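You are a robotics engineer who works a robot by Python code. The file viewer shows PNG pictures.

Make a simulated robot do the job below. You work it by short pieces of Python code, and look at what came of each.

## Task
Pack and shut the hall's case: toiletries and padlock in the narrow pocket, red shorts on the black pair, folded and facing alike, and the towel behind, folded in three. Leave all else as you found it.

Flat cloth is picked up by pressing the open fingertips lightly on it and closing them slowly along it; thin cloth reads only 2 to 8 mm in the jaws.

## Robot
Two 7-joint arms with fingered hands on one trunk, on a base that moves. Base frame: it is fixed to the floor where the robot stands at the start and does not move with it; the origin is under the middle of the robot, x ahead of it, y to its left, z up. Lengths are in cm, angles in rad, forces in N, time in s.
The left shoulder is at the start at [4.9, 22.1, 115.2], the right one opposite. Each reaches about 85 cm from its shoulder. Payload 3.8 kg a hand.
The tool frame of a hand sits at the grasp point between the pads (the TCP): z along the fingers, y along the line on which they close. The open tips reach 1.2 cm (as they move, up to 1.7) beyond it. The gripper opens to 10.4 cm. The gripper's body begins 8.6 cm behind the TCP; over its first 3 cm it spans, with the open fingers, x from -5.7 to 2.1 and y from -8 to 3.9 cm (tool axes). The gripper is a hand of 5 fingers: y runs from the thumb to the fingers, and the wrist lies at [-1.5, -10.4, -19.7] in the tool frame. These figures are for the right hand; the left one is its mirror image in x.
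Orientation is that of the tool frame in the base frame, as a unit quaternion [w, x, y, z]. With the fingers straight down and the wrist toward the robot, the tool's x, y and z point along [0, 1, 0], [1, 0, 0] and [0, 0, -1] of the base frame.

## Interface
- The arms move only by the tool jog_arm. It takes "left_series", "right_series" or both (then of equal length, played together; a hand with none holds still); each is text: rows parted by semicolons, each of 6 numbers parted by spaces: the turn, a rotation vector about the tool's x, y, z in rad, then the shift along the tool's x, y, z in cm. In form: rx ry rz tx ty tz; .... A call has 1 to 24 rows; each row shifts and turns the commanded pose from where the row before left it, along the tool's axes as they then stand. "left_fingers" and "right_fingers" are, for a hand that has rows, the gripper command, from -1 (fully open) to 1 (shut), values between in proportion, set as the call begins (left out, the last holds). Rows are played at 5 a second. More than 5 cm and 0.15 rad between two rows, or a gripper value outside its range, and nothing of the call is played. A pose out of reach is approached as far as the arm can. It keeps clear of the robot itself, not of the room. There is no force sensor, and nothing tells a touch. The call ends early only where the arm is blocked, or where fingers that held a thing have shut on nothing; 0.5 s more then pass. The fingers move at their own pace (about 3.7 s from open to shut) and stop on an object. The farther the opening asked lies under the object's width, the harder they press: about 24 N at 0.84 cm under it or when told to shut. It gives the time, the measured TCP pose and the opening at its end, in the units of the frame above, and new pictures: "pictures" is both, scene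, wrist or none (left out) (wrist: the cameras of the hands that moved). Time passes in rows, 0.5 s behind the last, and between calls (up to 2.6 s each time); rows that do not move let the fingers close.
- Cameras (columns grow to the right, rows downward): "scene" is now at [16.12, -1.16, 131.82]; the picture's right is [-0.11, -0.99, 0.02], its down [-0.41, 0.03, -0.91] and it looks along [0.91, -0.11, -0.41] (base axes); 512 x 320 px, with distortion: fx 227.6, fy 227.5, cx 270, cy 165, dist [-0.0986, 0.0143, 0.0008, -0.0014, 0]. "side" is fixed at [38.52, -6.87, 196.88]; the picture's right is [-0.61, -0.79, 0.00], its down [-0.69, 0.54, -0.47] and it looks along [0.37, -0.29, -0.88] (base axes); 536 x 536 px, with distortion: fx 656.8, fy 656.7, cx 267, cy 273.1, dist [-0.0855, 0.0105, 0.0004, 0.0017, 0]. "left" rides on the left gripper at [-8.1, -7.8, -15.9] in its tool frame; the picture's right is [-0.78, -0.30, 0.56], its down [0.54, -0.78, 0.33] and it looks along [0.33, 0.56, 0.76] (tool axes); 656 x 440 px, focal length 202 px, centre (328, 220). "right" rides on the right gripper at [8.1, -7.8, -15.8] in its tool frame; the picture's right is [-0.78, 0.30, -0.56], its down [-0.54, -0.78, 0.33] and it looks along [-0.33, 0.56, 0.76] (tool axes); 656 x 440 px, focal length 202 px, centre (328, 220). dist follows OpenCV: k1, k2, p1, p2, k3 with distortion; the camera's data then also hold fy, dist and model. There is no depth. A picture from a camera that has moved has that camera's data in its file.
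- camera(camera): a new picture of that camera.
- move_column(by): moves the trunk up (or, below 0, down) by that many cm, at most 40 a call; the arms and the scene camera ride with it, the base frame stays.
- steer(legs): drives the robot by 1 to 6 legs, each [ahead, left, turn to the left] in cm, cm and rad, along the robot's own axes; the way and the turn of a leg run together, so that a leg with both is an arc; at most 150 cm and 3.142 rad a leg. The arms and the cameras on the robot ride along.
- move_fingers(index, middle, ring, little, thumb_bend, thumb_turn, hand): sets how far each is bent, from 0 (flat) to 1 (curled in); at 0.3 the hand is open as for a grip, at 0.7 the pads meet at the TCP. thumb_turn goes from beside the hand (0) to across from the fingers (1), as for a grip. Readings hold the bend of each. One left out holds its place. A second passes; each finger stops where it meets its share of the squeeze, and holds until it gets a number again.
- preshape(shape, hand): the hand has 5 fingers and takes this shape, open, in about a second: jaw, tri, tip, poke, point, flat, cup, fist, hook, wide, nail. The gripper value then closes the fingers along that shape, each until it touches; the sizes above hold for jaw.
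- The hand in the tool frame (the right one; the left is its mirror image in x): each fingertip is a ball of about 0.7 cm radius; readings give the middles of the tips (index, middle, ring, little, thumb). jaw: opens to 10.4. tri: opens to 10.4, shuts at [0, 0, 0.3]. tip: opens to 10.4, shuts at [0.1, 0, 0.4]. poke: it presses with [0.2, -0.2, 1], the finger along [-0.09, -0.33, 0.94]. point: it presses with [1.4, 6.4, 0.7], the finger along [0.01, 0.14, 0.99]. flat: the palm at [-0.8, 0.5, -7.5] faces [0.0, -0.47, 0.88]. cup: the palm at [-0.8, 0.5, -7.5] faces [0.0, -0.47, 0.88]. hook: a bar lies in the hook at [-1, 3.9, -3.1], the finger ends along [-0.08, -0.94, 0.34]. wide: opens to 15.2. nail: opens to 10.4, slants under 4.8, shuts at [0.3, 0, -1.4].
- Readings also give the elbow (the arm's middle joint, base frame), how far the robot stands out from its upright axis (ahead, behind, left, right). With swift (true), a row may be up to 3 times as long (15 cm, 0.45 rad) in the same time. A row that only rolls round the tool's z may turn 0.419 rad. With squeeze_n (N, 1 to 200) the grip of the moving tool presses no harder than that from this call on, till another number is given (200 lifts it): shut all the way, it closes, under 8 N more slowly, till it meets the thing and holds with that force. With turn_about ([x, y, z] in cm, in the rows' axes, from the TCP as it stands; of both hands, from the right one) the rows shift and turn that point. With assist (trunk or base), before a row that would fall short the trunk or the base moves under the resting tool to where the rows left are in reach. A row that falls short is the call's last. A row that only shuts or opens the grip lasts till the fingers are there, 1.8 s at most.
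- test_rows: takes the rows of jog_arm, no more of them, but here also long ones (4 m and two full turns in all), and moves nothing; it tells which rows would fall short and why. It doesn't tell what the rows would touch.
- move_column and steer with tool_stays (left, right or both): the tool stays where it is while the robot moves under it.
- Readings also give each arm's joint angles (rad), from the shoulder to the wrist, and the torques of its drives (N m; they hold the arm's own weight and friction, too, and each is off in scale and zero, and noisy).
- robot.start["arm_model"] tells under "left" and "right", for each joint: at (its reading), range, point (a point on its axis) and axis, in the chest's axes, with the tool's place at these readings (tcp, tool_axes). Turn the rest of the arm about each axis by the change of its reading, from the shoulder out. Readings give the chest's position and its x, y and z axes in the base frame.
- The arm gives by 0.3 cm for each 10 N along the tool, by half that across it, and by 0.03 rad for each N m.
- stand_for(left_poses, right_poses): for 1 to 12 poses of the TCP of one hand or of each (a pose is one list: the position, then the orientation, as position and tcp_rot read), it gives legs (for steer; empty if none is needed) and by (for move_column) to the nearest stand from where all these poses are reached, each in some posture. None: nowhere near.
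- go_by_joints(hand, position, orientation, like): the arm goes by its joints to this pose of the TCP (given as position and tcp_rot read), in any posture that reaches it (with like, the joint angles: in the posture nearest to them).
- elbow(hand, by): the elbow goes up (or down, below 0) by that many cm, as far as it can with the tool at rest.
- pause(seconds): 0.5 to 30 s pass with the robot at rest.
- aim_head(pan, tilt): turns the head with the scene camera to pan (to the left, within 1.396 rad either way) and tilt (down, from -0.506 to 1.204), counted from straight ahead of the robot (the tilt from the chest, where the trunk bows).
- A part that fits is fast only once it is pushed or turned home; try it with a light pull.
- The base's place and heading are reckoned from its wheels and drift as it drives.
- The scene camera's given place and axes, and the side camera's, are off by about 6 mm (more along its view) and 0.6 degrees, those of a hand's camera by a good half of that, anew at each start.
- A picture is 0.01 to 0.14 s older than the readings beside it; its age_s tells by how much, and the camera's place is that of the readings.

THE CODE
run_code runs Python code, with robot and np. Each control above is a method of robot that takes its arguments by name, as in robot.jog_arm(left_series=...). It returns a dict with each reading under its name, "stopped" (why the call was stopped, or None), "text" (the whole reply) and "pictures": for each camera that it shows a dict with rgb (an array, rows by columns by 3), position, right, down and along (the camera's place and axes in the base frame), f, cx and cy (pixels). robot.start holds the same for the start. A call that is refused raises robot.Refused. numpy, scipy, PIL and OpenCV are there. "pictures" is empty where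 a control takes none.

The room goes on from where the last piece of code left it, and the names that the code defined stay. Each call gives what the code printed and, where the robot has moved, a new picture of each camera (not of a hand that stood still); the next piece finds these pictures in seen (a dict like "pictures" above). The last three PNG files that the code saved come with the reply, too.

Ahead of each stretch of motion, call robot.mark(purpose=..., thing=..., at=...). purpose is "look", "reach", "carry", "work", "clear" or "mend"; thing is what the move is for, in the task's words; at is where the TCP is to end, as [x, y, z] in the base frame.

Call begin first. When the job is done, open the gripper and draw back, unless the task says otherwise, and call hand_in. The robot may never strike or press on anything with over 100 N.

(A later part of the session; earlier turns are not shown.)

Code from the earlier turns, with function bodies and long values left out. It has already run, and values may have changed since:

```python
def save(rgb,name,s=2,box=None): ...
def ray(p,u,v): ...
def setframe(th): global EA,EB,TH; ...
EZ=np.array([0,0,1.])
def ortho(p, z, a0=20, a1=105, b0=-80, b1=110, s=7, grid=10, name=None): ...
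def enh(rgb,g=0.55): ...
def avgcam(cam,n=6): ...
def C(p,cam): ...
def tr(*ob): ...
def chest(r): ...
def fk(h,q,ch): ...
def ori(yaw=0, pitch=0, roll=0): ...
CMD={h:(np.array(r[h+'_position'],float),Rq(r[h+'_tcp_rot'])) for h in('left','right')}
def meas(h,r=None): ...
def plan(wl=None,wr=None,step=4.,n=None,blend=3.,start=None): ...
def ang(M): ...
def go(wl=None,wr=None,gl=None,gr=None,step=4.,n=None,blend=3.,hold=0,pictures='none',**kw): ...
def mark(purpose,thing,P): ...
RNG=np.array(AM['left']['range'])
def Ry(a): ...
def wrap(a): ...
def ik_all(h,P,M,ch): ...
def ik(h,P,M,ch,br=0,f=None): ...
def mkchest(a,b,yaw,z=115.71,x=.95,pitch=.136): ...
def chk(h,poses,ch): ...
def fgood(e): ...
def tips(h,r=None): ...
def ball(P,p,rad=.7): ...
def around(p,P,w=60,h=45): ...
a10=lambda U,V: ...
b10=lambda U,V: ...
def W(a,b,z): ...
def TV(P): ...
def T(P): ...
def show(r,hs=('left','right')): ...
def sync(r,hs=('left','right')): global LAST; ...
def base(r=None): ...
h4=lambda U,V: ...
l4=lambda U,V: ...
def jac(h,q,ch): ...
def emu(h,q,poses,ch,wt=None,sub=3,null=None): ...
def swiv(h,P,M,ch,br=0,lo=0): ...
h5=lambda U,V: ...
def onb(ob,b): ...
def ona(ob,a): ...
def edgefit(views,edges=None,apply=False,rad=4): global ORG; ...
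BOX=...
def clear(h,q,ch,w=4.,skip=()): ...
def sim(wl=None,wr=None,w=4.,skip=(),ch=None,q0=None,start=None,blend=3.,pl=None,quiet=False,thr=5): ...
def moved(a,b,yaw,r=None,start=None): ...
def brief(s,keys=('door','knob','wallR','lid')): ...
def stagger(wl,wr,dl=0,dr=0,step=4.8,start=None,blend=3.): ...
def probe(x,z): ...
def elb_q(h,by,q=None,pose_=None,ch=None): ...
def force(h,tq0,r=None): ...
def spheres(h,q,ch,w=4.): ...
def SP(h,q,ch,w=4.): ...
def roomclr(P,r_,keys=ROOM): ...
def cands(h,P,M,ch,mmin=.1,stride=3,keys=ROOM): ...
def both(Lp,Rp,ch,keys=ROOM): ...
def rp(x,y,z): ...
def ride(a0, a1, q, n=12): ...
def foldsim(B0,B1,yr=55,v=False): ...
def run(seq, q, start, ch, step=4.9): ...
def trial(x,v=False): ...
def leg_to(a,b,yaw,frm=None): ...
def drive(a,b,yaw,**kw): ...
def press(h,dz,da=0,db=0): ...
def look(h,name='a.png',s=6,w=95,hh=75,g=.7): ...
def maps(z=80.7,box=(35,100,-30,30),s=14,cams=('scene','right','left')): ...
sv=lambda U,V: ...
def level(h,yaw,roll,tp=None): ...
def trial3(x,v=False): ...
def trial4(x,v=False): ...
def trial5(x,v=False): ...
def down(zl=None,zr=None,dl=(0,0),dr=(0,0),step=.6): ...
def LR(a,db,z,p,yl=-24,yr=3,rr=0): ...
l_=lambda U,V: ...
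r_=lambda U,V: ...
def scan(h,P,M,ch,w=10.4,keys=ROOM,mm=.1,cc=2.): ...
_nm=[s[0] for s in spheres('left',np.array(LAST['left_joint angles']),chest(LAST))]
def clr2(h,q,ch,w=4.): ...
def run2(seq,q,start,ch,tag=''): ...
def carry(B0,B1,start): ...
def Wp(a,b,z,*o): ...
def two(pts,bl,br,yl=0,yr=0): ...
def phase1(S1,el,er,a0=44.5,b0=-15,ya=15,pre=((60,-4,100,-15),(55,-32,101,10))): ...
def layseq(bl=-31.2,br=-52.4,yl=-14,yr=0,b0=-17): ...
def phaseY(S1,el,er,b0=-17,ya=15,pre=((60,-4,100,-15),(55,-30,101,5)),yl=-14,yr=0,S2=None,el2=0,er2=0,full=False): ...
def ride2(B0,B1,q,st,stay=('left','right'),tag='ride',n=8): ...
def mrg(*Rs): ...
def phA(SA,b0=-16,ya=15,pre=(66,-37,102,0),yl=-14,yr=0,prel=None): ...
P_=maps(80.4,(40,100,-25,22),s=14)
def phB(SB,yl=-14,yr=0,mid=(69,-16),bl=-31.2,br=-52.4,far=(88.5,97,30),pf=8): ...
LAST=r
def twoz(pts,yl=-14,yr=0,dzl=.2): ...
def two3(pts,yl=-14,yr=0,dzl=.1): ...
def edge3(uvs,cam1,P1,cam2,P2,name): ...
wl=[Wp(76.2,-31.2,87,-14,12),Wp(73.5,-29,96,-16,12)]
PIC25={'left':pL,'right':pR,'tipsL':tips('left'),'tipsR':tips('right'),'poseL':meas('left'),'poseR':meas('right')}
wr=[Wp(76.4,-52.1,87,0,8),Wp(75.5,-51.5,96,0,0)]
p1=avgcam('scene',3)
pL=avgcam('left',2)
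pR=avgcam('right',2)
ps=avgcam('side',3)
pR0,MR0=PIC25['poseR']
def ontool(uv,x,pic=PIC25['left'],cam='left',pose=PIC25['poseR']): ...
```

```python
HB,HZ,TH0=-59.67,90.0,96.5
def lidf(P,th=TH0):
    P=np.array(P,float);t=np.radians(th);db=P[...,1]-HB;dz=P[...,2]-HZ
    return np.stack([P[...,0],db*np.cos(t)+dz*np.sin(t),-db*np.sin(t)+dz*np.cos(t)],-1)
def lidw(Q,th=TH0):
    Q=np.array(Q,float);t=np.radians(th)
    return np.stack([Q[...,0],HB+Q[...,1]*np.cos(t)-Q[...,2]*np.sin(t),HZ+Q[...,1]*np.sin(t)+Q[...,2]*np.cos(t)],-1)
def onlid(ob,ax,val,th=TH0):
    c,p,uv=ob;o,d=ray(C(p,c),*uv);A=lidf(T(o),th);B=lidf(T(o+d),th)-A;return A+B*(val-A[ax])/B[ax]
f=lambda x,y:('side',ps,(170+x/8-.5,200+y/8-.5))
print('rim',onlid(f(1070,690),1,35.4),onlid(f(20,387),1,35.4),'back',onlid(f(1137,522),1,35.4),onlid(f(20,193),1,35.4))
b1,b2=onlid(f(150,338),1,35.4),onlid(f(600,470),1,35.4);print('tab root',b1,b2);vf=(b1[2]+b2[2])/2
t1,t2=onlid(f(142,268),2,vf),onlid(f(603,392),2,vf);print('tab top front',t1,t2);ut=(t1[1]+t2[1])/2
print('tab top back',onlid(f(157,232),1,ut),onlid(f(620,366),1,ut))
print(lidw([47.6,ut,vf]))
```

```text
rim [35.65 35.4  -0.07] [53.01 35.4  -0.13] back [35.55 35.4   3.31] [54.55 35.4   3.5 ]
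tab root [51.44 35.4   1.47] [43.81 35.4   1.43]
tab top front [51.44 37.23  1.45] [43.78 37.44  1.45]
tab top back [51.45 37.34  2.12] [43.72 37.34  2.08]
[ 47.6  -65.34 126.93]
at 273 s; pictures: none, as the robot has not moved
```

```python
def handS(h,w):
    y=w/2+.7;d=y-1.95;S=[]
    for x,nm in((.87,'i'),(-.9,'m')):
        ch_=[(y,.36,.7),(2.7+.87*d,-1.0,.75),(3.55+.62*d,-3.4-.1*d,.87),(3.75+.3*d,-5.8,1.),(3.3,-8,1.25)]
        for k in range(4):
            for t in(0,.5): v=np.array(ch_[k])*(1-t)+np.array(ch_[k+1])*t;S.append((nm+str(k)+('h' if t else ''),(x,v[0],v[1]),v[2]))
        S.append((nm+'4',(x,3.1,-8),1.25))
    th=[(-y-.1,.3,.72),(-3.15-.85*d,-1.65,.87),(-3.5-.55*d,-4.4,1.05),(-3.5-.3*d,-6.5,2.)]
    for k in range(3):
        for t in(0,.33,.67): v=np.array(th[k])*(1-t)+np.array(th[k+1])*t;S.append(('t%d%d'%(k,int(t*3+.1)),(0,v[0],v[1]),v[2]))
    S+=[('thenar',(.2,-3.5-.3*d,-6.5),2.),('ring',(-2.6,2.3,-4.),.9),('ring',(-2.6,0,-4.1),.85),('ring',(-2.6,2.9,-8),1.25),('lit',(-4.2,1.8,-5.),.9),('lit',(-3.9,-.3,-5),.85),('lit',(-4.5,2.4,-8.5),1.25),
        ('palm',(-1.5,-3,-10.8),3.9),('palm',(0,1,-8.8),2.4),('palm',(-3.2,1,-8.8),2.4),('cam',(8.6,-8.6,-17),2.6),('wr',(-1.5,-10.4,-19.7),4.6),('wr',(-1.5,-7.5,-15),4.)]
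    sg=-1 if h=='left' else 1
    return [s[0] for s in S],np.array([s[1] for s in S],float)*[sg,1,1],np.array([s[2] for s in S])
LIDB={'panel':((35.4,0,3.1),(93.15,35.4,3.5)),'front':((35.4,34.9,0),(93.15,35.4,3.5)),'near':((35.4,0,0),(35.9,35.4,3.5)),'tab':((43.7,35.4,1.4),(51.5,37.35,2.15))}
def bd(P,r_,lo,hi): 
    e=np.maximum(np.array(lo)-P,P-np.array(hi));return np.linalg.norm(np.maximum(e,0),axis=-1)+np.minimum(e.max(-1),0)-r_
def lidclr(h,P,M,w,th):
    nm,V,r_=handS(h,w);X=T(P+V@M.T);Q=lidf(X,th)
    dl=np.min([bd(Q,r_,*b) for b in LIDB.values()],0);dr=np.min([bd(X,r_,*BOX[k]) for k in('wallR','table','caseL','caseN','handle','green','purple')],0)
    return nm,dl,dr,Q
def poseT(h,th,uv,o,w,a):
    M=ori(*o);nm,V,r_=handS(h,w);return W(*lidw([a,*uv],th))-M@V[nm.index('t00')],M
def torso(X,r_,B):
    # clearance to trunk and head (robot frame boxes)
    t=np.radians(B[2]);d=X[:,:2]-np.array(B[:2]);R_=np.c_[d@[np.cos(t),np.sin(t)],d@[-np.sin(t),np.cos(t)],X[:,2]]
    return min(bd(R_,r_,(-12,-14,92),(13,14,122)).min(),bd(R_,r_,(-5,-9,122),(17,9,142)).min(),bd(R_,r_,(-12,-13,70),(7,13,92)).min())
def best(h,P,M,B):
    ch=mkchest(*B);s=ik_all(h,P,M,ch)
    if s is None: return None
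    Q,mg,el,wv=s;out=[]
    for br in(0,1):
      for i in range(0,Q.shape[1],2):
        m=min(mg[br,i],Q[br,i,3]-.25)
        if m>.05:
            Pp,r_=SP(h,Q[br,i],ch);X=T(Pp);k=np.array([n in('el','fa','wr','cam') for n in _nm])
            c=min(bd(X[k],r_[k],*BOX[b]).min() for b in('door','knob','wallR','table','caseL','caseN'));tc=torso(X[k],r_[k],B)
            out.append((round(float(min(m*10,c,tc)),1),br,round(float(m),2),round(float(c),1),round(float(tc),1),tuple(int(v) for v in T(el[i])),Q[br,i]))
    return max(out,key=lambda x:x[0]) if out else None
w=4.4
for h,Bs,starts,ends in[('right',[(16,-5,-15),(8,-5,-15),(2,-3,-15),(0,0,-15),(4,2,-25)],[(-90,27,0),(-70,28,-8)],[(-35,55,0),(-50,50,0),(-25,55,0)]),('left',[(16,-12,-30),(12,-12,-40),(14,-15,-25)],[(-90,27,0),(-75,30,0)],[(-90,62,0),(-70,60,0)])]:
    for B in Bs:
        print(h,B)
        for o in starts:
            x=best(h,*poseT(h,96.5,(33.5,-1.9),o,w,46),B);print('   S',o,x[:6] if x else None)
        for o in ends:
            x=best(h,*poseT(h,2,(34.6,-.7),o,w,47),B);print('   E',o,x[:6] if x else None)
```

```text
right (16, -5, -15)
   S (-90, 27, 0) (3.1, 0, 0.31, 12.8, 14.0, (42, -33, 107))
   S (-70, 28, -8) (3.1, 0, 0.31, 12.1, 14.2, (42, -34, 106))
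   E (-35, 55, 0) (-2.2, 0, 0.08, 4.8, -2.2, (19, -45, 92))
   E (-50, 50, 0) (-0.6, 0, 0.05, 6.3, -0.6, (17, -38, 87))
   E (-25, 55, 0) None
right (8, -5, -15)
   S (-90, 27, 0) (3.4, 0, 0.34, 12.8, 14.7, (34, -34, 108))
   S (-70, 28, -8) (3.6, 0, 0.36, 12.0, 14.6, (34, -34, 107))
   E (-35, 55, 0) (2.6, 0, 0.26, 4.8, 4.6, (13, -42, 90))
   E (-50, 50, 0) (2.1, 0, 0.21, 7.3, 3.6, (13, -34, 87))
   E (-25, 55, 0) (1.8, 0, 0.18, 3.7, 5.0, (17, -49, 98))
right (2, -3, -15)
   S (-90, 27, 0) (3.7, 0, 0.37, 12.8, 15.6, (29, -33, 111))
   S (-70, 28, -8) (3.9, 0, 0.39, 12.6, 16.4, (28, -35, 109))
   E (-35, 55, 0) (4.1, 0, 0.41, 4.8, 8.6, (8, -39, 90))
   E (-50, 50, 0) (4.5, 0, 0.45, 7.3, 4.6, (7, -29, 86))
   E (-25, 55, 0) (3.2, 0, 0.32, 3.7, 11.3, (14, -47, 100))
right (0, 0, -15)
   S (-90, 27, 0) (4.4, 0, 0.44, 12.8, 16.7, (26, -32, 113))
   S (-70, 28, -8) (4.7, 0, 0.47, 12.6, 17.4, (25, -34, 111))
   E (-35, 55, 0) (4.4, 0, 0.44, 4.8, 11.9, (7, -39, 92))
   E (-50, 50, 0) (5.2, 0, 0.53, 7.3, 5.2, (6, -26, 87))
   E (-25, 55, 0) (3.6, 0, 0.36, 3.7, 14.1, (12, -45, 103))
right (4, 2, -25)
   S (-90, 27, 0) (4.0, 0, 0.4, 12.8, 20.1, (12, -40, 130))
   S (-70, 28, -8) (5.1, 0, 0.51, 12.6, 21.8, (9, -43, 129))
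   E (-35, 55, 0) (4.2, 0, 0.42, 4.8, 11.5, (7, -39, 94))
   E (-50, 50, 0) (5.0, 0, 0.5, 7.3, 6.2, (6, -27, 87))
   E (-25, 55, 0) (3.5, 0, 0.35, 3.7, 12.5, (14, -44, 109))
left (16, -12, -30)
   S (-90, 27, 0) (2.4, 0, 0.24, 12.8, 8.1, (49, -14, 128))
   S (-75, 30, 0) (2.6, 0, 0.26, 13.5, 7.6, (48, -13, 129))
   E (-90, 62, 0) (1.5, 0, 0.15, 6.3, 1.6, (20, 12, 89))
   E (-70, 60, 0) None
left (12, -12, -40)
   S (-90, 27, 0) (5.3, 0, 0.53, 12.8, 13.4, (50, -14, 128))
   S (-75, 30, 0) (5.3, 0, 0.53, 13.5, 13.6, (50, -14, 128))
   E (-90, 62, 0) (1.5, 0, 0.15, 6.6, 4.3, (20, 12, 89))
   E (-70, 60, 0) None
left (14, -15, -25)
   S (-90, 27, 0) (2.5, 0, 0.25, 12.8, 8.2, (47, -14, 128))
   S (-75, 30, 0) (2.7, 0, 0.27, 13.5, 8.6, (47, -14, 127))
   E (-90, 62, 0) (2.1, 0, 0.21, 5.9, 3.9, (18, 8, 87))
   E (-70, 60, 0) None
at 273 s; pictures: none, as the robot has not moved
```

```python
from scipy.optimize import brentq
def contacts(P,M,w,th0):
    # lid angle when it rests on the thumb, and when the fingers push it
    nm,V,r_=handS('right',w);X=T(P+V@M.T);it=np.array([n[0]=='t' for n in nm]);fi=np.array([n[0] in'im' for n in nm])
    f=lambda th,k:min(bd(lidf(X[k],th),r_[k],*b).min() for b in LIDB.values())
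    lo=next((t for t in np.arange(th0+4,th0-12,-.05) if f(t,it)<0),None);hi=next((t for t in np.arange(th0-4,th0+12,.05) if f(t,fi)<0),None)
    return lo,hi
def poseF(th,uv,o,w,a):
    M=ori(*o);nm,V,r_=handS('right',w);return W(*lidw([a,*uv],th))-M@((V[nm.index('i0')]+V[nm.index('m0')])/2),M
def report(th,P,M,w):
    lo,hi=contacts(P,M,w,th);t=lo if lo is not None else th
    nm,dl,dr,Q=lidclr('right',P,M,w,max(0,min(t,96.5)));oth=np.array([n[0] not in'imt' for n in nm])
    print('th %.0f rest %s push %s'%(th,None if lo is None else round(lo,1),None if hi is None else round(hi,1)),'thumb',Q[nm.index('t00')].round(1),'idx',Q[nm.index('i0')].round(1),'mid',Q[nm.index('m0')].round(1),'other %.1f'%dl[oth].min(),'room %.1f %s'%(dr.min(),nm[dr.argmin()]))
w=4.4
A_=[(96.5,(36.5,3.1),(-85,27,0)),(85,(36.5,2.9),(-85,33,0)),(72,(36.5,2.9),(-82,41,0))]
for th,uv,o in A_: report(th,*poseF(th,uv,o,w,47.5),w)
B_=[(68,(33.9,.3),(-80,42,0)),(55,(33.9,-.1),(-72,44,0)),(40,(33.9,-.4),(-62,47,0)),(25,(34,-.7),(-52,52,0)),(12,(34.2,-.8),(-45,57,0)),(3.5,(34.4,-.8),(-42,60,0))]
for th,uv,o in B_: report(th,*poseT('right',th,uv,o,w,47.5),w)
```

```text
th 96 rest 91.9 push 96.6 thumb [47.1 33.3  0.8] idx [48.4 36.1  5.9] mid [46.6 36.1  6.1] other 0.4 room 1.4 m0
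th 85 rest 81.0 push 84.9 thumb [47.1 33.9  0.1] idx [48.4 36.2  5.4] mid [46.6 36.2  5.5] other 0.9 room 8.9 m0
th 72 rest 68.5 push 71.9 thumb [46.9 34.3 -0.4] idx [48.4 36.3  5. ] mid [46.6 36.2  5.2] other 1.1 room 17.1 m0
th 68 rest 68.6 push 72.4 thumb [47.5 33.9 -0.1] idx [49.1 36.   5.3] mid [47.4 35.9  5.6] other 0.7 room 16.6 m0
th 55 rest 55.2 push 56.9 thumb [47.5 33.9 -0.2] idx [49.7 35.1  5.2] mid [48.  34.7  5.7] other 0.2 room 23.9 m0
th 40 rest 40.0 push 41.2 thumb [47.5 33.9 -0.4] idx [50.2 34.2  4.9] mid [48.6 33.6  5.5] other 0.7 room 20.5 t00
th 25 rest 24.8 push 25.5 thumb [47.5 34.  -0.6] idx [50.5 33.8  4.6] mid [49.1 32.8  5. ] other -0.1 room 13.9 t02
th 12 rest 12.9 push 12.3 thumb [47.5 34.2 -1.3] idx [50.4 33.6  3.8] mid [49.2 32.4  4.1] other -0.8 room 6.2 t01
th 4 rest 5.3 push 3.8 thumb [47.5 34.4 -1.9] idx [50.3 33.5  3.3] mid [49.1 32.2  3.5] other -0.9 room 1.1 t02
at 273 s; pictures: none, as the robot has not moved
```

```python
def restpose(th,u,o,w,a):
    nm,V,r_=handS('right',w);it=np.array([n[0]=='t' for n in nm])
    def g(v):
        P,M=poseT('right',th,(u,v),o,w,a);Q=lidf(T(P+V@M.T)[it],th);return min(bd(Q,r_[it],*b).min() for b in LIDB.values())
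    v=next(v for v in np.arange(-3.5,2.5,.02) if g(v)<0);return poseT('right',th,(u,v),o,w,a)
for nm_,B_ in {'A':[(68,33.9,(-80,42,0)),(55,33.9,(-74,47,0)),(40,34,(-65,52,0)),(25,34.2,(-57,58,0)),(12,34.7,(-50,63,0)),(5,35.3,(-48,65,0)),(0,36.5,(-48,65,0))],
           'B':[(68,33.9,(-80,42,0)),(55,33.9,(-74,47,0)),(40,34,(-65,52,3)),(25,34.2,(-57,57,6)),(12,34.7,(-50,61,10)),(5,35.3,(-48,62,10)),(0,36.5,(-48,62,10))]}.items():
  for w in (4.6,):
    print(nm_,w)
    for th,u,o in B_:
        P,M=restpose(th,u,o,w,47.5);report(th,P,M,w)
    for B in [(4,-2,-15),(2,0,-18)]:
        x=best('right',P,M,B);print(B,x[:6] if x else None)
```

```text
A 4.6
th 68 rest 68.0 push 72.1 thumb [47.5 33.9 -0.1] idx [49.2 36.   5.5] mid [47.4 35.9  5.8] other 0.7 room 16.8 m0
th 55 rest 55.0 push 57.0 thumb [47.5 33.9 -0.2] idx [49.5 35.3  5.4] mid [47.8 35.1  5.8] other 0.3 room 24.0 m0
th 40 rest 40.0 push 41.7 thumb [47.5 34.  -0.4] idx [49.9 34.7  5.2] mid [48.3 34.1  5.7] other 0.4 room 20.6 t00
th 25 rest 25.0 push 26.5 thumb [47.5 34.2 -0.6] idx [50.  34.3  5.1] mid [48.5 33.4  5.5] other 0.4 room 13.9 t10
th 12 rest 12.0 push 13.3 thumb [47.5 34.7 -0.7] idx [50.  34.3  4.9] mid [48.6 33.1  5.2] other -0.2 room 6.2 t10
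th 5 rest 5.0 push 6.2 thumb [47.5 35.3 -0.7] idx [49.9 34.4  4.9] mid [48.6 33.2  5. ] other -0.2 room 2.1 t01
th 0 rest 0.0 push 3.2 thumb [47.5 36.5  0.6] idx [49.9 35.1  6.1] mid [48.6 33.9  6.1] other 1.4 room 0.9 t00
(4, -2, -15) (4.1, 0, 0.41, 6.2, 5.3, (9, -31, 87))
(2, 0, -18) (5.1, 0, 0.51, 6.2, 6.1, (6, -28, 87))
B 4.6
th 68 rest 68.0 push 72.1 thumb [47.5 33.9 -0.1] idx [49.2 36.   5.5] mid [47.4 35.9  5.8] other 0.7 room 16.8 m0
th 55 rest 55.0 push 57.0 thumb [47.5 33.9 -0.2] idx [49.5 35.3  5.4] mid [47.8 35.1  5.8] other 0.3 room 24.0 m0
th 40 rest 40.0 push 41.7 thumb [47.5 34.  -0.4] idx [49.9 34.8  5.2] mid [48.3 34.1  5.7] other 0.4 room 20.6 t00
th 25 rest 25.0 push 26.5 thumb [47.5 34.2 -0.6] idx [50.  34.3  5. ] mid [48.6 33.3  5.4] other -0.1 room 13.9 t10
th 12 rest 12.0 push 13.2 thumb [47.5 34.7 -0.7] idx [50.  34.2  4.9] mid [48.9 32.9  5. ] other -0.5 room 6.2 t10
th 5 rest 5.0 push 6.1 thumb [47.5 35.3 -0.7] idx [50.  34.3  4.8] mid [48.9 32.9  4.8] other -0.5 room 2.1 t01
th 0 rest 0.0 push 2.8 thumb [47.5 36.5  0.5] idx [50. 35.  6.] mid [48.9 33.6  5.8] other 0.8 room 0.8 t00
(4, -2, -15) (4.6, 0, 0.46, 5.9, 5.8, (8, -35, 88))
(2, 0, -18) (5.3, 0, 0.53, 5.9, 7.3, (6, -33, 88))
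at 273 s; pictures: none, as the robot has not moved
```

```python
w=4.6
A_=[(96.5,(36.5,3.1),(-85,27,0)),(85,(36.5,2.9),(-85,33,0)),(72,(36.5,2.9),(-82,41,-2))]
B_=[(55,33.9,(-74,47,-5)),(40,34,(-65,52,-7)),(25,34.2,(-57,58,-8)),(12,34.7,(-52,63,-8)),(5,35.3,(-50,65,-8)),(0,36.5,(-50,65,-8))]
PA=[poseF(th,uv,o,w,47.5) for th,uv,o in A_];PB=[restpose(th,u,o,w,47.5) for th,u,o in B_]
for (th,_,_),(P,M) in zip(A_+B_,PA+PB): report(th,P,M,w)
def armrep(h,Qs,B,lidth=None):
    ch=mkchest(*B);Qs=np.array(Qs);m=np.minimum(Qs-RNG[:,0],RNG[:,1]-Qs);m[:,3]=np.minimum(m[:,3],Qs[:,3]-.25)
    k=np.array([n in('up','el','fa','wr','cam') for n in _nm]);k2=np.array([n in('el','fa','wr','cam') for n in _nm]);c=[];tc=[]
    for q_ in Qs:
        Pp,r_=SP(h,q_,ch);X=T(Pp)
        c.append(min(bd(X[k],r_[k],*BOX[b]).min() for b in(('door','knob','wallR','table','caseL','caseN','green')+(('lid1','lid2','lid3','lid4','lid5') if lidth else ()))));tc.append(torso(X[k2],r_[k2],B))
    return 'mg %.2f j%d@%d/%d room %.1f torso %.1f j6min %.2f'%(m.min(),m.min(0).argmin()+1,m.min(1).argmin(),len(Qs),min(c),min(tc),np.abs(Qs[:,5]).min())
def lidplan(B,e1=0,e2=0,mid=(66,-44,114,-20,10),park=(72,0,103,-20,10),verbose=True):
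    q={h:np.array(LAST[h+'_joint angles']) for h in('left','right')};st=dict(CMD);ch=chest(LAST)
    pl=plan([Wp(*park)],[Wp(*mid)],step=4.5);Q={h:[t[0] for t in emu(h,q[h],pl[h],ch)] for h in pl};o=[armrep('right',Q['right'],base(),1),'L '+armrep('left',Q['left'],base(),1)]
    q={h:Q[h][-1] for h in Q};st=carry(base(),B,{h:pl[h][-1] for h in pl});ch=mkchest(*B)
    qr=elb_q('right',e1,q['right'],st['right'],ch) if e1 else q['right']
    P0,M0=PA[0];pre=[(P0+EZ*3+EB*8,ori(-70,24,0)),(P0+EZ*2.3+EB*2,M0),(P0+EZ*2,M0),(P0,M0)]
    pl=plan(None,pre,step=4.5,start=st);tr_=emu('right',qr,pl['right'],ch);o.append('reach '+armrep('right',[t[0] for t in tr_],B,1)+' el '+str(tr_[-1][1].round(0)));qr=tr_[-1][0];st['right']=(P0,M0)
    if e2: qr=elb_q('right',e2,qr,st['right'],ch)
    pl=plan(None,PA[1:]+PB,step=2.5,start=st,blend=6);tr_=emu('right',qr,pl['right'],ch);o.append('arc '+armrep('right',[t[0] for t in tr_],B)+' el '+str(tr_[-1][1].round(0))+str(tr_[-1][0].round(2)))
    o.append('Lpark '+armrep('left',[q['left']],B))
    print(B,e1,e2);[print('    ',x) for x in o[(0 if verbose else 2):]]
    return tr_,q['left']
for B in [(4,-2,-15),(2,0,-18)]:
    for e1 in(0,-10,-18): lidplan(B,e1,verbose=e1==0)
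```

```text
th 96 rest 91.4 push 96.5 thumb [47.  33.2  1. ] idx [48.4 36.1  6.3] mid [46.6 36.1  6.4] other 0.4 room 1.4 m0
th 85 rest 80.5 push 84.8 thumb [47.1 33.8  0.2] idx [48.4 36.2  5.7] mid [46.6 36.1  5.8] other 0.8 room 8.9 m0
th 72 rest 68.0 push 71.9 thumb [46.9 34.3 -0.3] idx [48.4 36.2  5.3] mid [46.6 36.2  5.5] other 1.2 room 17.1 m0
th 55 rest 55.0 push 57.1 thumb [47.5 33.9 -0.2] idx [49.5 35.3  5.5] mid [47.8 35.1  5.8] other 0.5 room 24.1 m0
th 40 rest 40.0 push 41.7 thumb [47.5 34.  -0.4] idx [49.9 34.6  5.3] mid [48.3 34.2  5.7] other 0.4 room 20.6 t00
th 25 rest 25.0 push 26.5 thumb [47.5 34.2 -0.6] idx [50.1 34.2  5. ] mid [48.5 33.5  5.5] other 0.7 room 13.9 t10
th 12 rest 12.0 push 13.3 thumb [47.5 34.7 -0.7] idx [50.  34.1  4.9] mid [48.5 33.2  5.2] other 0.5 room 6.2 t10
th 5 rest 5.0 push 6.1 thumb [47.5 35.3 -0.7] idx [49.9 34.2  4.8] mid [48.4 33.3  5. ] other 0.6 room 2.1 t01
th 0 rest 0.0 push 3.1 thumb [47.5 36.5  0.7] idx [49.9 34.9  6.1] mid [48.4 34.   6.2] other 2.0 room 0.9 t00
(4, -2, -15) 0 0
     mg 0.28 j3@5/9 room 3.7 torso 23.6 j6min 0.73
     L mg 0.36 j4@8/9 room 10.1 torso 17.4 j6min 1.27
     reach mg 0.07 j3@10/11 room 10.3 torso 22.9 j6min 1.07 el [ 11. -46. 134.]
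     arc mg -0.20 j6@27/28 room 7.4 torso 9.8 j6min 1.59 el [ 32. -23. 120.][ 1.98 -0.25 -2.52  1.8   0.97 -2.21  2.72]
     Lpark mg 0.36 j4@0/1 room -1.0 torso 20.3 j6min 1.27
(4, -2, -15) -10 0
     reach mg 0.10 j6@7/11 room 10.3 torso 24.7 j6min 1.41 el [ 14. -50. 124.]
     arc mg -0.46 j6@24/28 room 6.5 torso 13.2 j6min 1.89 el [ 30. -34. 110.][ 1.58  0.14 -2.14  1.8   0.07 -2.47  2.11]
     Lpark mg 0.36 j4@0/1 room -1.0 torso 20.3 j6min 1.27
(4, -2, -15) -18 0
     reach mg -0.02 j6@7/11 room 10.3 torso 24.6 j6min 1.67 el [ 18. -50. 119.]
     arc mg -0.43 j6@18/28 room 5.6 torso 13.5 j6min 1.98 el [ 27. -36. 103.][ 1.29  0.27 -1.87  1.8  -0.51 -2.41  1.69]
     Lpark mg 0.36 j4@0/1 room -1.0 torso 20.3 j6min 1.27
(2, 0, -18) 0 0
     mg 0.28 j3@5/9 room 3.7 torso 23.6 j6min 0.73
     L mg 0.36 j4@8/9 room 10.1 torso 17.4 j6min 1.27
     reach mg 0.10 j3@10/11 room 10.3 torso 21.0 j6min 1.06 el [ 12. -42. 134.]
     arc mg -0.11 j6@27/28 room 7.3 torso 9.3 j6min 1.49 el [ 29. -22. 121.][ 2.   -0.28 -2.55  1.73  0.91 -2.12  2.66]
     Lpark mg 0.36 j4@0/1 room -1.4 torso 20.3 j6min 1.27
(2, 0, -18) -10 0
     reach mg 0.21 j6@7/11 room 10.3 torso 22.9 j6min 1.40 el [ 14. -46. 125.]
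     arc mg -0.35 j6@25/28 room 6.4 torso 15.5 j6min 1.77 el [ 27. -33. 110.][ 1.6   0.12 -2.15  1.73  0.05 -2.36  2.1 ]
     Lpark mg 0.36 j4@0/1 room -1.4 torso 20.3 j6min 1.27
(2, 0, -18) -18 0
     reach mg 0.09 j6@6/11 room 10.3 torso 22.9 j6min 1.67 el [ 17. -46. 120.]
     arc mg -0.31 j6@17/28 room 6.1 torso 15.8 j6min 1.86 el [ 23. -35. 103.][ 1.29  0.26 -1.84  1.73 -0.51 -2.29  1.7 ]
     Lpark mg 0.36 j4@0/1 room -1.4 torso 20.3 j6min 1.27
at 273 s; pictures: none, as the robot has not moved
```

```python
def mkarc(ye,pe,re,ys=-85,w=4.6,a=47.5):
    A_=[(96.5,(36.5,3.1),(ys,27,0)),(85,(36.5,2.9),(ys,33,0)),(72,(36.5,2.9),(ys+5,41,-2))]
    f=lambda t:(ys+5+(ye-ys-5)*t,41+(pe-41)*t,-2+(re+2)*t)
    B_=[(55,33.9,f(.3)),(40,34,f(.56)),(25,34.2,f(.8)),(12,34.7,f(.95)),(5,35.3,f(1)),(0,36.5,f(1))]
    return A_,B_,[poseF(th,uv,o,w,a) for th,uv,o in A_],[restpose(th,u,o,w,a) for th,u,o in B_]
for ye,pe,re in[(-35,65,-8),(-30,68,-12),(-35,70,-5),(-40,68,-5)]:
    A_,B_,PA,PB=mkarc(ye,pe,re);print('==',ye,pe,re)
    for (th,_,_),(P,M) in list(zip(B_,PB))[1:]: report(th,P,M,w)
    for B in [(2,-2,-18),(0,-4,-25)]:
        for e1 in(0,-5): lidplan(B,e1,park=(74,-10,104,-20,10),verbose=False)
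```

```text
== -35 65 -8
th 40 rest 40.0 push 41.2 thumb [47.5 34.  -0.4] idx [50.3 35.2  5. ] mid [48.8 34.6  5.6] other 0.4 room 20.6 t00
th 25 rest 25.0 push 26.1 thumb [47.5 34.2 -0.5] idx [50.4 35.   4.9] mid [49.  34.   5.4] other 0.4 room 13.9 t10
th 12 rest 12.0 push 13.1 thumb [47.5 34.7 -0.7] idx [50.3 34.8  4.8] mid [49.1 33.6  5.2] other -0.1 room 6.2 t10
th 5 rest 5.0 push 6.0 thumb [47.5 35.3 -0.7] idx [50.2 34.9  4.8] mid [49.  33.6  5. ] other -0.2 room 2.1 t01
th 0 rest 0.0 push 3.3 thumb [47.5 36.5  0.6] idx [50.2 35.6  6.1] mid [49.  34.3  6.2] other 1.4 room 0.9 t00
(2, -2, -18) 0 0
     reach mg 0.09 j3@10/11 room 10.3 torso 20.8 j6min 1.06 el [ 12. -44. 134.]
     arc mg -0.06 j6@27/28 room 6.7 torso 9.2 j6min 1.52 el [ 28. -24. 122.][ 2.05 -0.27 -2.59  1.89  0.72 -2.07  2.73]
     Lpark mg 0.59 j4@0/1 room 10.2 torso 21.6 j6min 1.39
(2, -2, -18) -5 0
     reach mg 0.29 j6@8/11 room 10.3 torso 22.2 j6min 1.26 el [ 12. -47. 129.]
     arc mg -0.21 j6@27/28 room 6.7 torso 12.3 j6min 1.71 el [ 28. -32. 117.][ 1.83  0.01 -2.4   1.89  0.27 -2.22  2.39]
     Lpark mg 0.59 j4@0/1 room 10.2 torso 21.6 j6min 1.39
(0, -4, -25) 0 0
     reach mg 0.16 j3@9/10 room 10.3 torso 15.5 j6min 1.05 el [ 12. -42. 134.]
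     arc mg -0.10 j2@27/28 room 6.7 torso 4.6 j6min 1.47 el [ 23. -22. 122.][ 2.09 -0.51 -2.59  1.7   0.8  -1.9   2.69]
     Lpark mg 0.59 j4@0/1 room 16.8 torso 21.6 j6min 1.39
(0, -4, -25) -5 0
     reach mg 0.36 j6@7/10 room 9.6 torso 18.3 j6min 1.26 el [ 12. -45. 130.]
     arc mg -0.07 j6@27/28 room 6.7 torso 10.9 j6min 1.63 el [ 24. -30. 117.][ 1.87 -0.23 -2.4   1.7   0.37 -2.08  2.4 ]
     Lpark mg 0.59 j4@0/1 room 16.8 torso 21.6 j6min 1.39
== -30 68 -12
th 40 rest 40.0 push 41.2 thumb [47.5 34.  -0.3] idx [50.4 35.5  4.9] mid [48.9 34.8  5.6] other 0.4 room 20.6 t00
th 25 rest 25.0 push 26.1 thumb [47.5 34.2 -0.5] idx [50.3 35.3  4.8] mid [49.  34.3  5.5] other 0.5 room 13.8 t10
th 12 rest 12.0 push 13.1 thumb [47.5 34.7 -0.7] idx [50.2 35.2  4.9] mid [49.  33.9  5.3] other -0.1 room 6.1 t10
th 5 rest 5.0 push 6.1 thumb [47.5 35.3 -0.7] idx [50.1 35.3  4.9] mid [48.9 33.9  5.1] other -0.2 room 2.0 t02
th 0 rest -0.0 push 3.6 thumb [47.5 36.5  0.7] idx [50.1 36.   6.2] mid [48.9 34.6  6.4] other 1.4 room 0.9 t00
(2, -2, -18) 0 0
     reach mg 0.09 j3@10/11 room 10.3 torso 20.8 j6min 1.06 el [ 12. -44. 134.]
     arc mg -0.10 j6@28/29 room 6.3 torso 9.1 j6min 1.52 el [ 29. -24. 121.][ 2.02 -0.29 -2.62  1.88  0.68 -2.11  2.72]
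     Lpark mg 0.59 j4@0/1 room 10.2 torso 21.6 j6min 1.39
(2, -2, -18) -5 0
     reach mg 0.29 j6@8/11 room 10.3 torso 22.2 j6min 1.26 el [ 12. -47. 129.]
     arc mg -0.24 j6@28/29 room 6.3 torso 12.3 j6min 1.71 el [ 28. -32. 116.][ 1.82 -0.01 -2.43  1.88  0.22 -2.24  2.38]
     Lpark mg 0.59 j4@0/1 room 10.2 torso 21.6 j6min 1.39
(0, -4, -25) 0 0
     reach mg 0.16 j3@9/10 room 10.3 torso 15.5 j6min 1.05 el [ 12. -42. 134.]
     arc mg -0.13 j2@28/29 room 6.3 torso 4.4 j6min 1.47 el [ 23. -22. 121.][ 2.07 -0.53 -2.63  1.7   0.77 -1.94  2.69]
     Lpark mg 0.59 j4@0/1 room 16.8 torso 21.6 j6min 1.39
(0, -4, -25) -5 0
     reach mg 0.36 j6@7/10 room 9.6 torso 18.3 j6min 1.26 el [ 12. -45. 130.]
     arc mg -0.10 j6@28/29 room 6.3 torso 10.8 j6min 1.63 el [ 24. -30. 117.][ 1.86 -0.25 -2.44  1.7   0.33 -2.1   2.4 ]
     Lpark mg 0.59 j4@0/1 room 16.8 torso 21.6 j6min 1.39
== -35 70 -5
th 40 rest 40.0 push 41.4 thumb [47.5 34.  -0.3] idx [50.2 35.5  5. ] mid [48.7 34.8  5.7] other 0.3 room 20.6 t00
th 25 rest 25.0 push 26.3 thumb [47.5 34.2 -0.5] idx [50.1 35.3  5. ] mid [48.8 34.3  5.5] other 0.3 room 13.8 t10
th 12 rest 12.0 push 13.3 thumb [47.5 34.7 -0.7] idx [49.9 35.1  5. ] mid [48.7 33.9  5.3] other -0.4 room 6.0 t10
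th 5 rest 5.0 push 6.3 thumb [47.5 35.3 -0.7] idx [49.8 35.2  5. ] mid [48.7 33.9  5.2] other -0.5 room 2.0 t02
th 0 rest -0.0 push 3.7 thumb [47.5 36.5  0.7] idx [49.8 35.9  6.4] mid [48.7 34.6  6.4] other 1.0 room 0.9 t00
(2, -2, -18) 0 0
     reach mg 0.09 j3@10/11 room 10.3 torso 20.8 j6min 1.06 el [ 12. -44. 134.]
     arc mg -0.13 j6@28/29 room 5.8 torso 9.3 j6min 1.52 el [ 29. -24. 121.][ 2.01 -0.29 -2.64  1.88  0.65 -2.14  2.78]
     Lpark mg 0.59 j4@0/1 room 10.2 torso 21.6 j6min 1.39
(2, -2, -18) -5 0
     reach mg 0.29 j6@8/11 room 10.3 torso 22.2 j6min 1.26 el [ 12. -47. 129.]
     arc mg -0.26 j6@28/29 room 5.8 torso 12.2 j6min 1.71 el [ 28. -32. 116.][ 1.81 -0.   -2.45  1.88  0.18 -2.26  2.43]
     Lpark mg 0.59 j4@0/1 room 10.2 torso 21.6 j6min 1.39
(0, -4, -25) 0 0
     reach mg 0.16 j3@9/10 room 10.3 torso 15.5 j6min 1.05 el [ 12. -42. 134.]
     arc mg -0.13 j2@28/29 room 5.8 torso 4.5 j6min 1.47 el [ 24. -22. 121.][ 2.05 -0.53 -2.65  1.7   0.75 -1.97  2.75]
     Lpark mg 0.59 j4@0/1 room 16.8 torso 21.6 j6min 1.39
(0, -4, -25) -5 0
     reach mg 0.36 j6@7/10 room 9.6 torso 18.3 j6min 1.26 el [ 12. -45. 130.]
     arc mg -0.12 j6@28/29 room 5.8 torso 11.0 j6min 1.63 el [ 24. -30. 117.][ 1.84 -0.24 -2.46  1.7   0.3  -2.12  2.45]
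     Lpark mg 0.59 j4@0/1 room 16.8 torso 21.6 j6min 1.39
== -40 68 -5
th 40 rest 40.0 push 41.4 thumb [47.5 34.  -0.3] idx [50.1 35.3  5.1] mid [48.6 34.7  5.7] other 0.3 room 20.6 t00
th 25 rest 25.0 push 26.4 thumb [47.5 34.2 -0.5] idx [50.1 35.   5. ] mid [48.7 34.1  5.5] other 0.4 room 13.8 t10
th 12 rest 12.0 push 13.3 thumb [47.5 34.7 -0.7] idx [50.  34.8  5. ] mid [48.7 33.6  5.3] other -0.2 room 6.1 t10
th 5 rest 5.0 push 6.3 thumb [47.5 35.3 -0.7] idx [49.9 34.9  4.9] mid [48.7 33.7  5.1] other -0.3 room 2.1 t01
th 0 rest 0.0 push 3.6 thumb [47.5 36.5  0.7] idx [49.9 35.6  6.3] mid [48.7 34.4  6.3] other 1.4 room 0.9 t00
(2, -2, -18) 0 0
     reach mg 0.09 j3@10/11 room 10.3 torso 20.8 j6min 1.06 el [ 12. -44. 134.]
     arc mg -0.11 j6@27/28 room 6.9 torso 9.0 j6min 1.52 el [ 29. -23. 121.][ 2.01 -0.3  -2.6   1.84  0.75 -2.12  2.75]
     Lpark mg 0.59 j4@0/1 room 10.2 torso 21.6 j6min 1.39
(2, -2, -18) -5 0
     reach mg 0.29 j6@8/11 room 10.3 torso 22.2 j6min 1.26 el [ 12. -47. 129.]
     arc mg -0.27 j6@27/28 room 6.4 torso 12.6 j6min 1.71 el [ 28. -31. 116.][ 1.8  -0.02 -2.4   1.84  0.28 -2.27  2.42]
     Lpark mg 0.59 j4@0/1 room 10.2 torso 21.6 j6min 1.39
(0, -4, -25) 0 0
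     reach mg 0.16 j3@9/10 room 10.3 torso 15.5 j6min 1.05 el [ 12. -42. 134.]
     arc mg -0.14 j2@27/28 room 6.9 torso 4.4 j6min 1.47 el [ 23. -21. 121.][ 2.05 -0.54 -2.62  1.65  0.84 -1.95  2.71]
     Lpark mg 0.59 j4@0/1 room 16.8 torso 21.6 j6min 1.39
(0, -4, -25) -5 0
     reach mg 0.36 j6@7/10 room 9.6 torso 18.3 j6min 1.26 el [ 12. -45. 130.]
     arc mg -0.12 j6@27/28 room 6.4 torso 10.7 j6min 1.63 el [ 24. -29. 117.][ 1.84 -0.26 -2.42  1.65  0.39 -2.13  2.43]
     Lpark mg 0.59 j4@0/1 room 16.8 torso 21.6 j6min 1.39
at 273 s; pictures: none, as the robot has not moved
```

```python
A_,B_,PA,PB=mkarc(-55,65,-6)
for (th,_,_),(P,M) in list(zip(B_,PB))[1:]: report(th,P,M,w)
for B in [(2,-2,-18),(0,-3,-22),(4,-3,-15)]:
    for mid in [(66,-44,114,-20,10),(70,-40,108,0,30)]:
        for e1 in(-25,-40): 
            print(mid,end=' ');lidplan(B,e1,mid=mid,park=(74,-10,104,-20,10),verbose=False)
```

```text
th 40 rest 40.0 push 41.8 thumb [47.5 34.  -0.4] idx [49.8 34.9  5.3] mid [48.1 34.4  5.8] other 0.3 room 20.6 t00
th 25 rest 25.0 push 26.7 thumb [47.5 34.2 -0.5] idx [49.8 34.3  5.2] mid [48.2 33.7  5.6] other 0.6 room 13.9 t10
th 12 rest 12.0 push 13.4 thumb [47.5 34.7 -0.7] idx [49.8 34.   5. ] mid [48.2 33.2  5.3] other 0.6 room 6.2 t10
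th 5 rest 5.0 push 6.2 thumb [47.5 35.3 -0.7] idx [49.8 34.1  4.9] mid [48.2 33.2  5. ] other 0.7 room 2.1 t01
th 0 rest 0.0 push 3.2 thumb [47.5 36.5  0.7] idx [49.8 34.8  6.1] mid [48.2 33.9  6.2] other 2.1 room 0.9 t00
(66, -44, 114, -20, 10) (2, -2, -18) -25 0
     reach mg 0.00 j6@6/11 room 10.3 torso 21.7 j6min 1.87 el [ 19. -46. 116.]
     arc mg -0.26 j6@17/28 room 5.4 torso 12.7 j6min 1.92 el [ 21. -34.  98.][ 1.08  0.2  -1.62  1.64 -0.82 -2.24  1.5 ]
     Lpark mg 0.59 j4@0/1 room 10.2 torso 21.6 j6min 1.39
(66, -44, 114, -20, 10) (2, -2, -18) -40 0
     reach mg 0.01 j6@3/11 room 10.3 torso 16.5 j6min 1.85 el [ 22. -43. 113.]
     arc mg -0.10 j6@14/28 room 6.2 torso 8.9 j6min 1.87 el [ 17. -33.  93.][ 0.83  0.18 -1.36  1.64 -1.13 -2.05  1.35]
     Lpark mg 0.59 j4@0/1 room 10.2 torso 21.6 j6min 1.39
(70, -40, 108, 0, 30) (2, -2, -18) -25 0
     reach mg 0.01 j6@8/13 room 10.3 torso 20.0 j6min 1.29 el [ 20. -46. 115.]
     arc mg -0.23 j6@16/28 room 5.5 torso 11.8 j6min 1.91 el [ 20. -34.  97.][ 1.01  0.2  -1.55  1.64 -0.9  -2.19  1.45]
     Lpark mg 0.59 j4@0/1 room 10.2 torso 21.6 j6min 1.39
(70, -40, 108, 0, 30) (2, -2, -18) -40 0
     reach mg 0.10 j6@8/13 room 10.3 torso 8.8 j6min 1.50 el [ 24. -40. 112.]
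     arc mg 0.04 j6@9/28 room 6.2 torso 5.9 j6min 1.80 el [ 14. -30.  90.][ 0.67  0.13 -1.2   1.64 -1.3  -1.91  1.3 ]
     Lpark mg 0.59 j4@0/1 room 10.2 torso 21.6 j6min 1.39
(66, -44, 114, -20, 10) (0, -3, -22) -25 0
     reach mg 0.06 j6@4/10 room 10.3 torso 19.9 j6min 1.83 el [ 18. -45. 118.]
     arc mg -0.20 j6@16/28 room 6.1 torso 11.2 j6min 1.86 el [ 19. -33.  98.][ 1.11  0.06 -1.64  1.48 -0.76 -2.16  1.55]
     Lpark mg 0.59 j4@0/1 room 13.4 torso 21.6 j6min 1.39
(66, -44, 114, -20, 10) (0, -3, -22) -40 0
     reach mg 0.04 j6@0/10 room 10.3 torso 16.5 j6min 1.79 el [ 20. -42. 115.]
     arc mg -0.04 j6@14/28 room 6.1 torso 7.4 j6min 1.81 el [ 16. -31.  94.][ 0.88  0.04 -1.39  1.48 -1.08 -2.    1.4 ]
     Lpark mg 0.59 j4@0/1 room 13.4 torso 21.6 j6min 1.39
(70, -40, 108, 0, 30) (0, -3, -22) -25 0
     reach mg 0.08 j6@8/13 room 10.3 torso 19.6 j6min 1.28 el [ 19. -44. 117.]
     arc mg -0.16 j6@16/28 room 6.1 torso 10.2 j6min 1.85 el [ 18. -33.  97.][ 1.04  0.06 -1.56  1.48 -0.86 -2.12  1.5 ]
     Lpark mg 0.59 j4@0/1 room 13.4 torso 21.6 j6min 1.39
(70, -40, 108, 0, 30) (0, -3, -22) -40 0
     reach mg 0.17 j6@8/13 room 10.3 torso 8.8 j6min 1.49 el [ 22. -40. 114.]
     arc mg 0.09 j6@9/28 room 6.2 torso 4.2 j6min 1.74 el [ 13. -29.  91.][ 0.72  0.   -1.23  1.48 -1.27 -1.87  1.34]
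     Lpark mg 0.59 j4@0/1 room 13.4 torso 21.6 j6min 1.39
(66, -44, 114, -20, 10) (4, -3, -15) -25 0
     reach mg -0.09 j6@6/11 room 10.3 torso 21.8 j6min 1.88 el [ 21. -49. 115.]
     arc mg -0.36 j6@17/28 room 4.1 torso 13.4 j6min 2.02 el [ 24. -36.  98.][ 1.07  0.25 -1.64  1.73 -0.84 -2.33  1.47]
     Lpark mg 0.59 j4@0/1 room 9.7 torso 21.6 j6min 1.39
(66, -44, 114, -20, 10) (4, -3, -15) -40 0
     reach mg -0.06 j6@5/11 room 10.0 torso 16.5 j6min 1.94 el [ 24. -45. 111.]
     arc mg -0.19 j6@14/28 room 4.9 torso 9.8 j6min 1.96 el [ 20. -34.  93.][ 0.81  0.23 -1.39  1.73 -1.16 -2.14  1.32]
     Lpark mg 0.59 j4@0/1 room 9.7 torso 21.6 j6min 1.39
(70, -40, 108, 0, 30) (4, -3, -15) -25 0
     reach mg -0.08 j6@9/14 room 10.3 torso 20.1 j6min 1.28 el [ 22. -48. 114.]
     arc mg -0.33 j6@16/28 room 4.0 torso 12.6 j6min 2.01 el [ 23. -36.  97.][ 1.01  0.25 -1.58  1.73 -0.92 -2.29  1.43]
     Lpark mg 0.59 j4@0/1 room 9.7 torso 21.6 j6min 1.39
(70, -40, 108, 0, 30) (4, -3, -15) -40 0
     reach mg 0.02 j6@9/14 room 7.4 torso 8.8 j6min 1.50 el [ 27. -42. 110.]
     arc mg -0.04 j6@10/28 room 6.2 torso 7.0 j6min 1.88 el [ 17. -32.  90.][ 0.65  0.19 -1.23  1.73 -1.33 -2.    1.26]
     Lpark mg 0.59 j4@0/1 room 9.7 torso 21.6 j6min 1.39
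at 273 s; pictures: none, as the robot has not moved
```

```python
HD='left'
def contacts(P,M,w,th0):
    nm,V,r_=handS(HD,w);X=T(P+V@M.T);it=np.array([n[0]=='t' for n in nm]);fi=np.array([n[0] in'im' for n in nm])
    f=lambda th,k:min(bd(lidf(X[k],th),r_[k],*b).min() for b in LIDB.values())
    lo=next((t for t in np.arange(th0+4,th0-12,-.05) if f(t,it)<0),None);hi=next((t for t in np.arange(th0-4,th0+12,.05) if f(t,fi)<0),None)
    return lo,hi
def poseF(th,uv,o,w,a):
    M=ori(*o);nm,V,r_=handS(HD,w);return W(*lidw([a,*uv],th))-M@((V[nm.index('i0')]+V[nm.index('m0')])/2),M
def report(th,P,M,w):
    lo,hi=contacts(P,M,w,th);t=lo if lo is not None else th
    nm,dl,dr,Q=lidclr(HD,P,M,w,max(0,min(t,96.5)));oth=np.array([n[0] not in'imt' for n in nm])
    print('th %.0f rest %s push %s'%(th,None if lo is None else round(lo,1),None if hi is None else round(hi,1)),'thumb',Q[nm.index('t00')].round(1),'idx',Q[nm.index('i0')].round(1),'mid',Q[nm.index('m0')].round(1),'other %.1f'%dl[oth].min(),'room %.1f %s'%(dr.min(),nm[dr.argmin()]))
def restpose(th,u,o,w,a):
    nm,V,r_=handS(HD,w);it=np.array([n[0]=='t' for n in nm])
    def g(v):
        P,M=poseT(HD,th,(u,v),o,w,a);Q=lidf(T(P+V@M.T)[it],th);return min(bd(Q,r_[it],*b).min() for b in LIDB.values())
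    v=next(v for v in np.arange(-3.5,2.5,.02) if g(v)<0);return poseT(HD,th,(u,v),o,w,a)
def lidplanL(B,e1=0,mid=(66,-26,112,-40,20),park=(48,-36,104,-15,0),verbose=True):
    q={h:np.array(LAST[h+'_joint angles']) for h in('left','right')};st=dict(CMD);ch=chest(LAST)
    pl=plan([Wp(*mid)],[Wp(*park)],step=4.5);Q={h:[t[0] for t in emu(h,q[h],pl[h],ch)] for h in pl};o=['R '+armrep('right',Q['right'],base(),1),'L '+armrep('left',Q['left'],base(),1)]
    q={h:Q[h][-1] for h in Q};st=carry(base(),B,{h:pl[h][-1] for h in pl});ch=mkchest(*B)
    ql=elb_q('left',e1,q['left'],st['left'],ch) if e1 else q['left']
    P0,M0=PA[0];pre=[(P0+EZ*2.3+EB*5,M0),(P0+EZ*2,M0),(P0,M0)]
    pl=plan(pre,None,step=4.5,start=st);tr_=emu('left',ql,pl['left'],ch);o.append('reach '+armrep('left',[t[0] for t in tr_],B,1)+' el '+str(tr_[-1][1].round(0)));ql=tr_[-1][0];st['left']=(P0,M0)
    pl=plan(PA[1:]+PB,None,step=2.5,start=st,blend=6);tr_=emu('left',ql,pl['left'],ch);o.append('arc '+armrep('left',[t[0] for t in tr_],B)+' el '+str(tr_[-1][1].round(0))+str(tr_[-1][0].round(2)))
    o.append('Rpark '+armrep('right',[q['right']],B,1)+str(T(st['right'][0]).round(0))+str(T(fk('right',q['right'],ch)[2][3]).round(0)))
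    print(B,e1);[print('    ',x) for x in o[(0 if verbose else 2):]]
    return tr_,q['right']
for ye,pe in[(-90,60),(-105,58)]:
    A_,B_,PA,PB=mkarc(ye,pe,0,ys=-88);print('==',ye,pe)
    for (th,_,_),(P,M) in list(zip(A_+B_,PA+PB)): report(th,P,M,w)
    for i,B in enumerate([(12,-12,-40),(10,-15,-35),(14,-15,-25)]): lidplanL(B,verbose=i==0)
```

```text
== -90 60
th 96 rest 91.3 push 96.6 thumb [47.3 33.2  1. ] idx [46.6 36.1  6.4] mid [48.4 36.1  6.4] other 0.4 room 1.5 i0
th 85 rest 80.5 push 84.9 thumb [47.3 33.8  0.1] idx [46.6 36.2  5.8] mid [48.4 36.2  5.7] other 0.9 room 9.0 i0
th 72 rest 68.0 push 71.9 thumb [46.9 34.3 -0.3] idx [46.6 36.2  5.5] mid [48.4 36.2  5.3] other 1.3 room 17.2 i0
th 55 rest 55.0 push 57.5 thumb [47.5 33.9 -0.2] idx [47.  35.1  5.8] mid [48.8 35.1  5.7] other 0.7 room 24.1 i0
th 40 rest 40.0 push 42.5 thumb [47.5 34.  -0.4] idx [46.8 34.1  5.7] mid [48.6 34.1  5.7] other 0.4 room 20.6 t00
th 25 rest 25.0 push 27.2 thumb [47.5 34.2 -0.6] idx [46.7 33.2  5.5] mid [48.5 33.2  5.4] other 0.4 room 13.9 t10
th 12 rest 12.0 push 13.6 thumb [47.5 34.7 -0.7] idx [46.6 32.7  5.1] mid [48.4 32.7  5.1] other 0.8 room 6.3 t01
th 5 rest 5.0 push 6.1 thumb [47.5 35.3 -0.7] idx [46.6 32.7  4.8] mid [48.4 32.7  4.8] other 1.1 room 2.1 t00
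th 0 rest 0.0 push 2.8 thumb [47.5 36.5  0.6] idx [46.6 33.4  5.8] mid [48.4 33.4  5.8] other 2.8 room 0.8 t00
(12, -12, -40) 0
     R mg -0.00 j4@8/9 room 4.0 torso 11.3 j6min 0.72
     L mg 0.57 j2@0/9 room 15.5 torso 16.9 j6min 1.33
     reach mg 0.45 j2@6/7 room 10.5 torso 14.3 j6min 1.02 el [ 51. -17. 121.]
     arc mg -0.11 j4@17/28 room 9.5 torso 5.1 j6min 0.21 el [ 50.  23. 116.][ 0.03  1.66 -0.8   2.38 -2.05 -0.79  2.98]
     Rpark mg -0.00 j4@0/1 room 5.8 torso 11.3 j6min 1.31[ 28. -53. 104.][-13. -57. 121.]
(10, -15, -35) 0
     reach mg 0.44 j2@6/7 room 10.5 torso 14.1 j6min 1.01 el [ 49. -17. 121.]
     arc mg -0.03 j4@17/28 room 6.5 torso 6.8 j6min 0.01 el [ 33.  26. 102.][-0.66  0.98  0.18  2.31 -0.2   0.54  0.98]
     Rpark mg -0.00 j4@0/1 room 0.8 torso 11.3 j6min 1.31[ 29. -55. 104.][-11. -62. 121.]
(14, -15, -25) 0
     reach mg 0.17 j2@8/9 room 10.5 torso 9.2 j6min 0.97 el [ 48. -17. 122.]
     arc mg -0.02 j4@18/28 room 9.2 torso 4.3 j6min 0.04 el [ 42.  27. 107.][ 0.18  1.35 -0.78  2.32  0.52  0.49  0.33]
     Rpark mg -0.00 j4@0/1 room -2.0 torso 11.3 j6min 1.31[ 40. -51. 104.][  2. -65. 121.]
== -105 58
th 96 rest 91.3 push 96.6 thumb [47.3 33.2  1. ] idx [46.6 36.1  6.4] mid [48.4 36.1  6.4] other 0.4 room 1.5 i0
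th 85 rest 80.5 push 84.9 thumb [47.3 33.8  0.1] idx [46.6 36.2  5.8] mid [48.4 36.2  5.7] other 0.9 room 9.0 i0
th 72 rest 68.0 push 71.9 thumb [46.9 34.3 -0.3] idx [46.6 36.2  5.5] mid [48.4 36.2  5.3] other 1.3 room 17.2 i0
th 55 rest 55.0 push 57.6 thumb [47.5 33.9 -0.2] idx [46.7 35.   5.8] mid [48.4 35.   5.8] other 0.6 room 24.1 m0
th 40 rest 40.0 push 42.4 thumb [47.5 34.  -0.4] idx [46.3 34.1  5.6] mid [48.  33.9  5.7] other 0.2 room 20.6 t00
th 25 rest 25.0 push 27.0 thumb [47.5 34.2 -0.6] idx [46.  33.2  5.3] mid [47.7 32.9  5.5] other 0.5 room 14.0 t10
th 12 rest 12.0 push 13.3 thumb [47.5 34.7 -0.7] idx [45.8 32.8  4.9] mid [47.6 32.4  5. ] other 0.8 room 6.3 t00
th 5 rest 5.0 push 5.8 thumb [47.5 35.3 -0.7] idx [45.8 32.8  4.7] mid [47.5 32.4  4.7] other 0.9 room 2.1 t00
th 0 rest 0.0 push 2.6 thumb [47.5 36.5  0.6] idx [45.8 33.6  5.7] mid [47.5 33.1  5.7] other 2.3 room 0.8 t00
(12, -12, -40) 0
     R mg -0.00 j4@8/9 room 4.0 torso 11.3 j6min 0.72
     L mg 0.57 j2@0/9 room 15.5 torso 16.9 j6min 1.33
     reach mg 0.45 j2@6/7 room 10.5 torso 14.3 j6min 1.02 el [ 51. -17. 121.]
     arc mg -0.15 j5@17/28 room 8.7 torso 7.2 j6min 0.09 el [ 41.  26. 102.][-0.56  1.02  0.16  2.25  2.78 -0.68 -1.94]
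     Rpark mg -0.00 j4@0/1 room 5.8 torso 11.3 j6min 1.31[ 28. -53. 104.][-13. -57. 121.]
(10, -15, -35) 0
     reach mg 0.44 j2@6/7 room 10.5 torso 14.1 j6min 1.01 el [ 49. -17. 121.]
     arc mg 0.10 j4@16/28 room 8.6 torso 8.6 j6min 0.24 el [ 36.  24. 100.][-0.4   0.99  0.1   2.16  2.67 -0.8  -1.8 ]
     Rpark mg -0.00 j4@0/1 room 0.8 torso 11.3 j6min 1.31[ 29. -55. 104.][-11. -62. 121.]
(14, -15, -25) 0
     reach mg 0.17 j2@8/9 room 10.5 torso 9.2 j6min 0.97 el [ 48. -17. 122.]
     arc mg 0.11 j4@17/28 room 8.5 torso 5.7 j6min 0.29 el [37. 24. 97.][-0.08  0.93 -0.26  2.18  2.47 -0.77 -1.66]
     Rpark mg -0.00 j4@0/1 room -2.0 torso 11.3 j6min 1.31[ 40. -51. 104.][  2. -65. 121.]
at 273 s; pictures: none, as the robot has not moved
```

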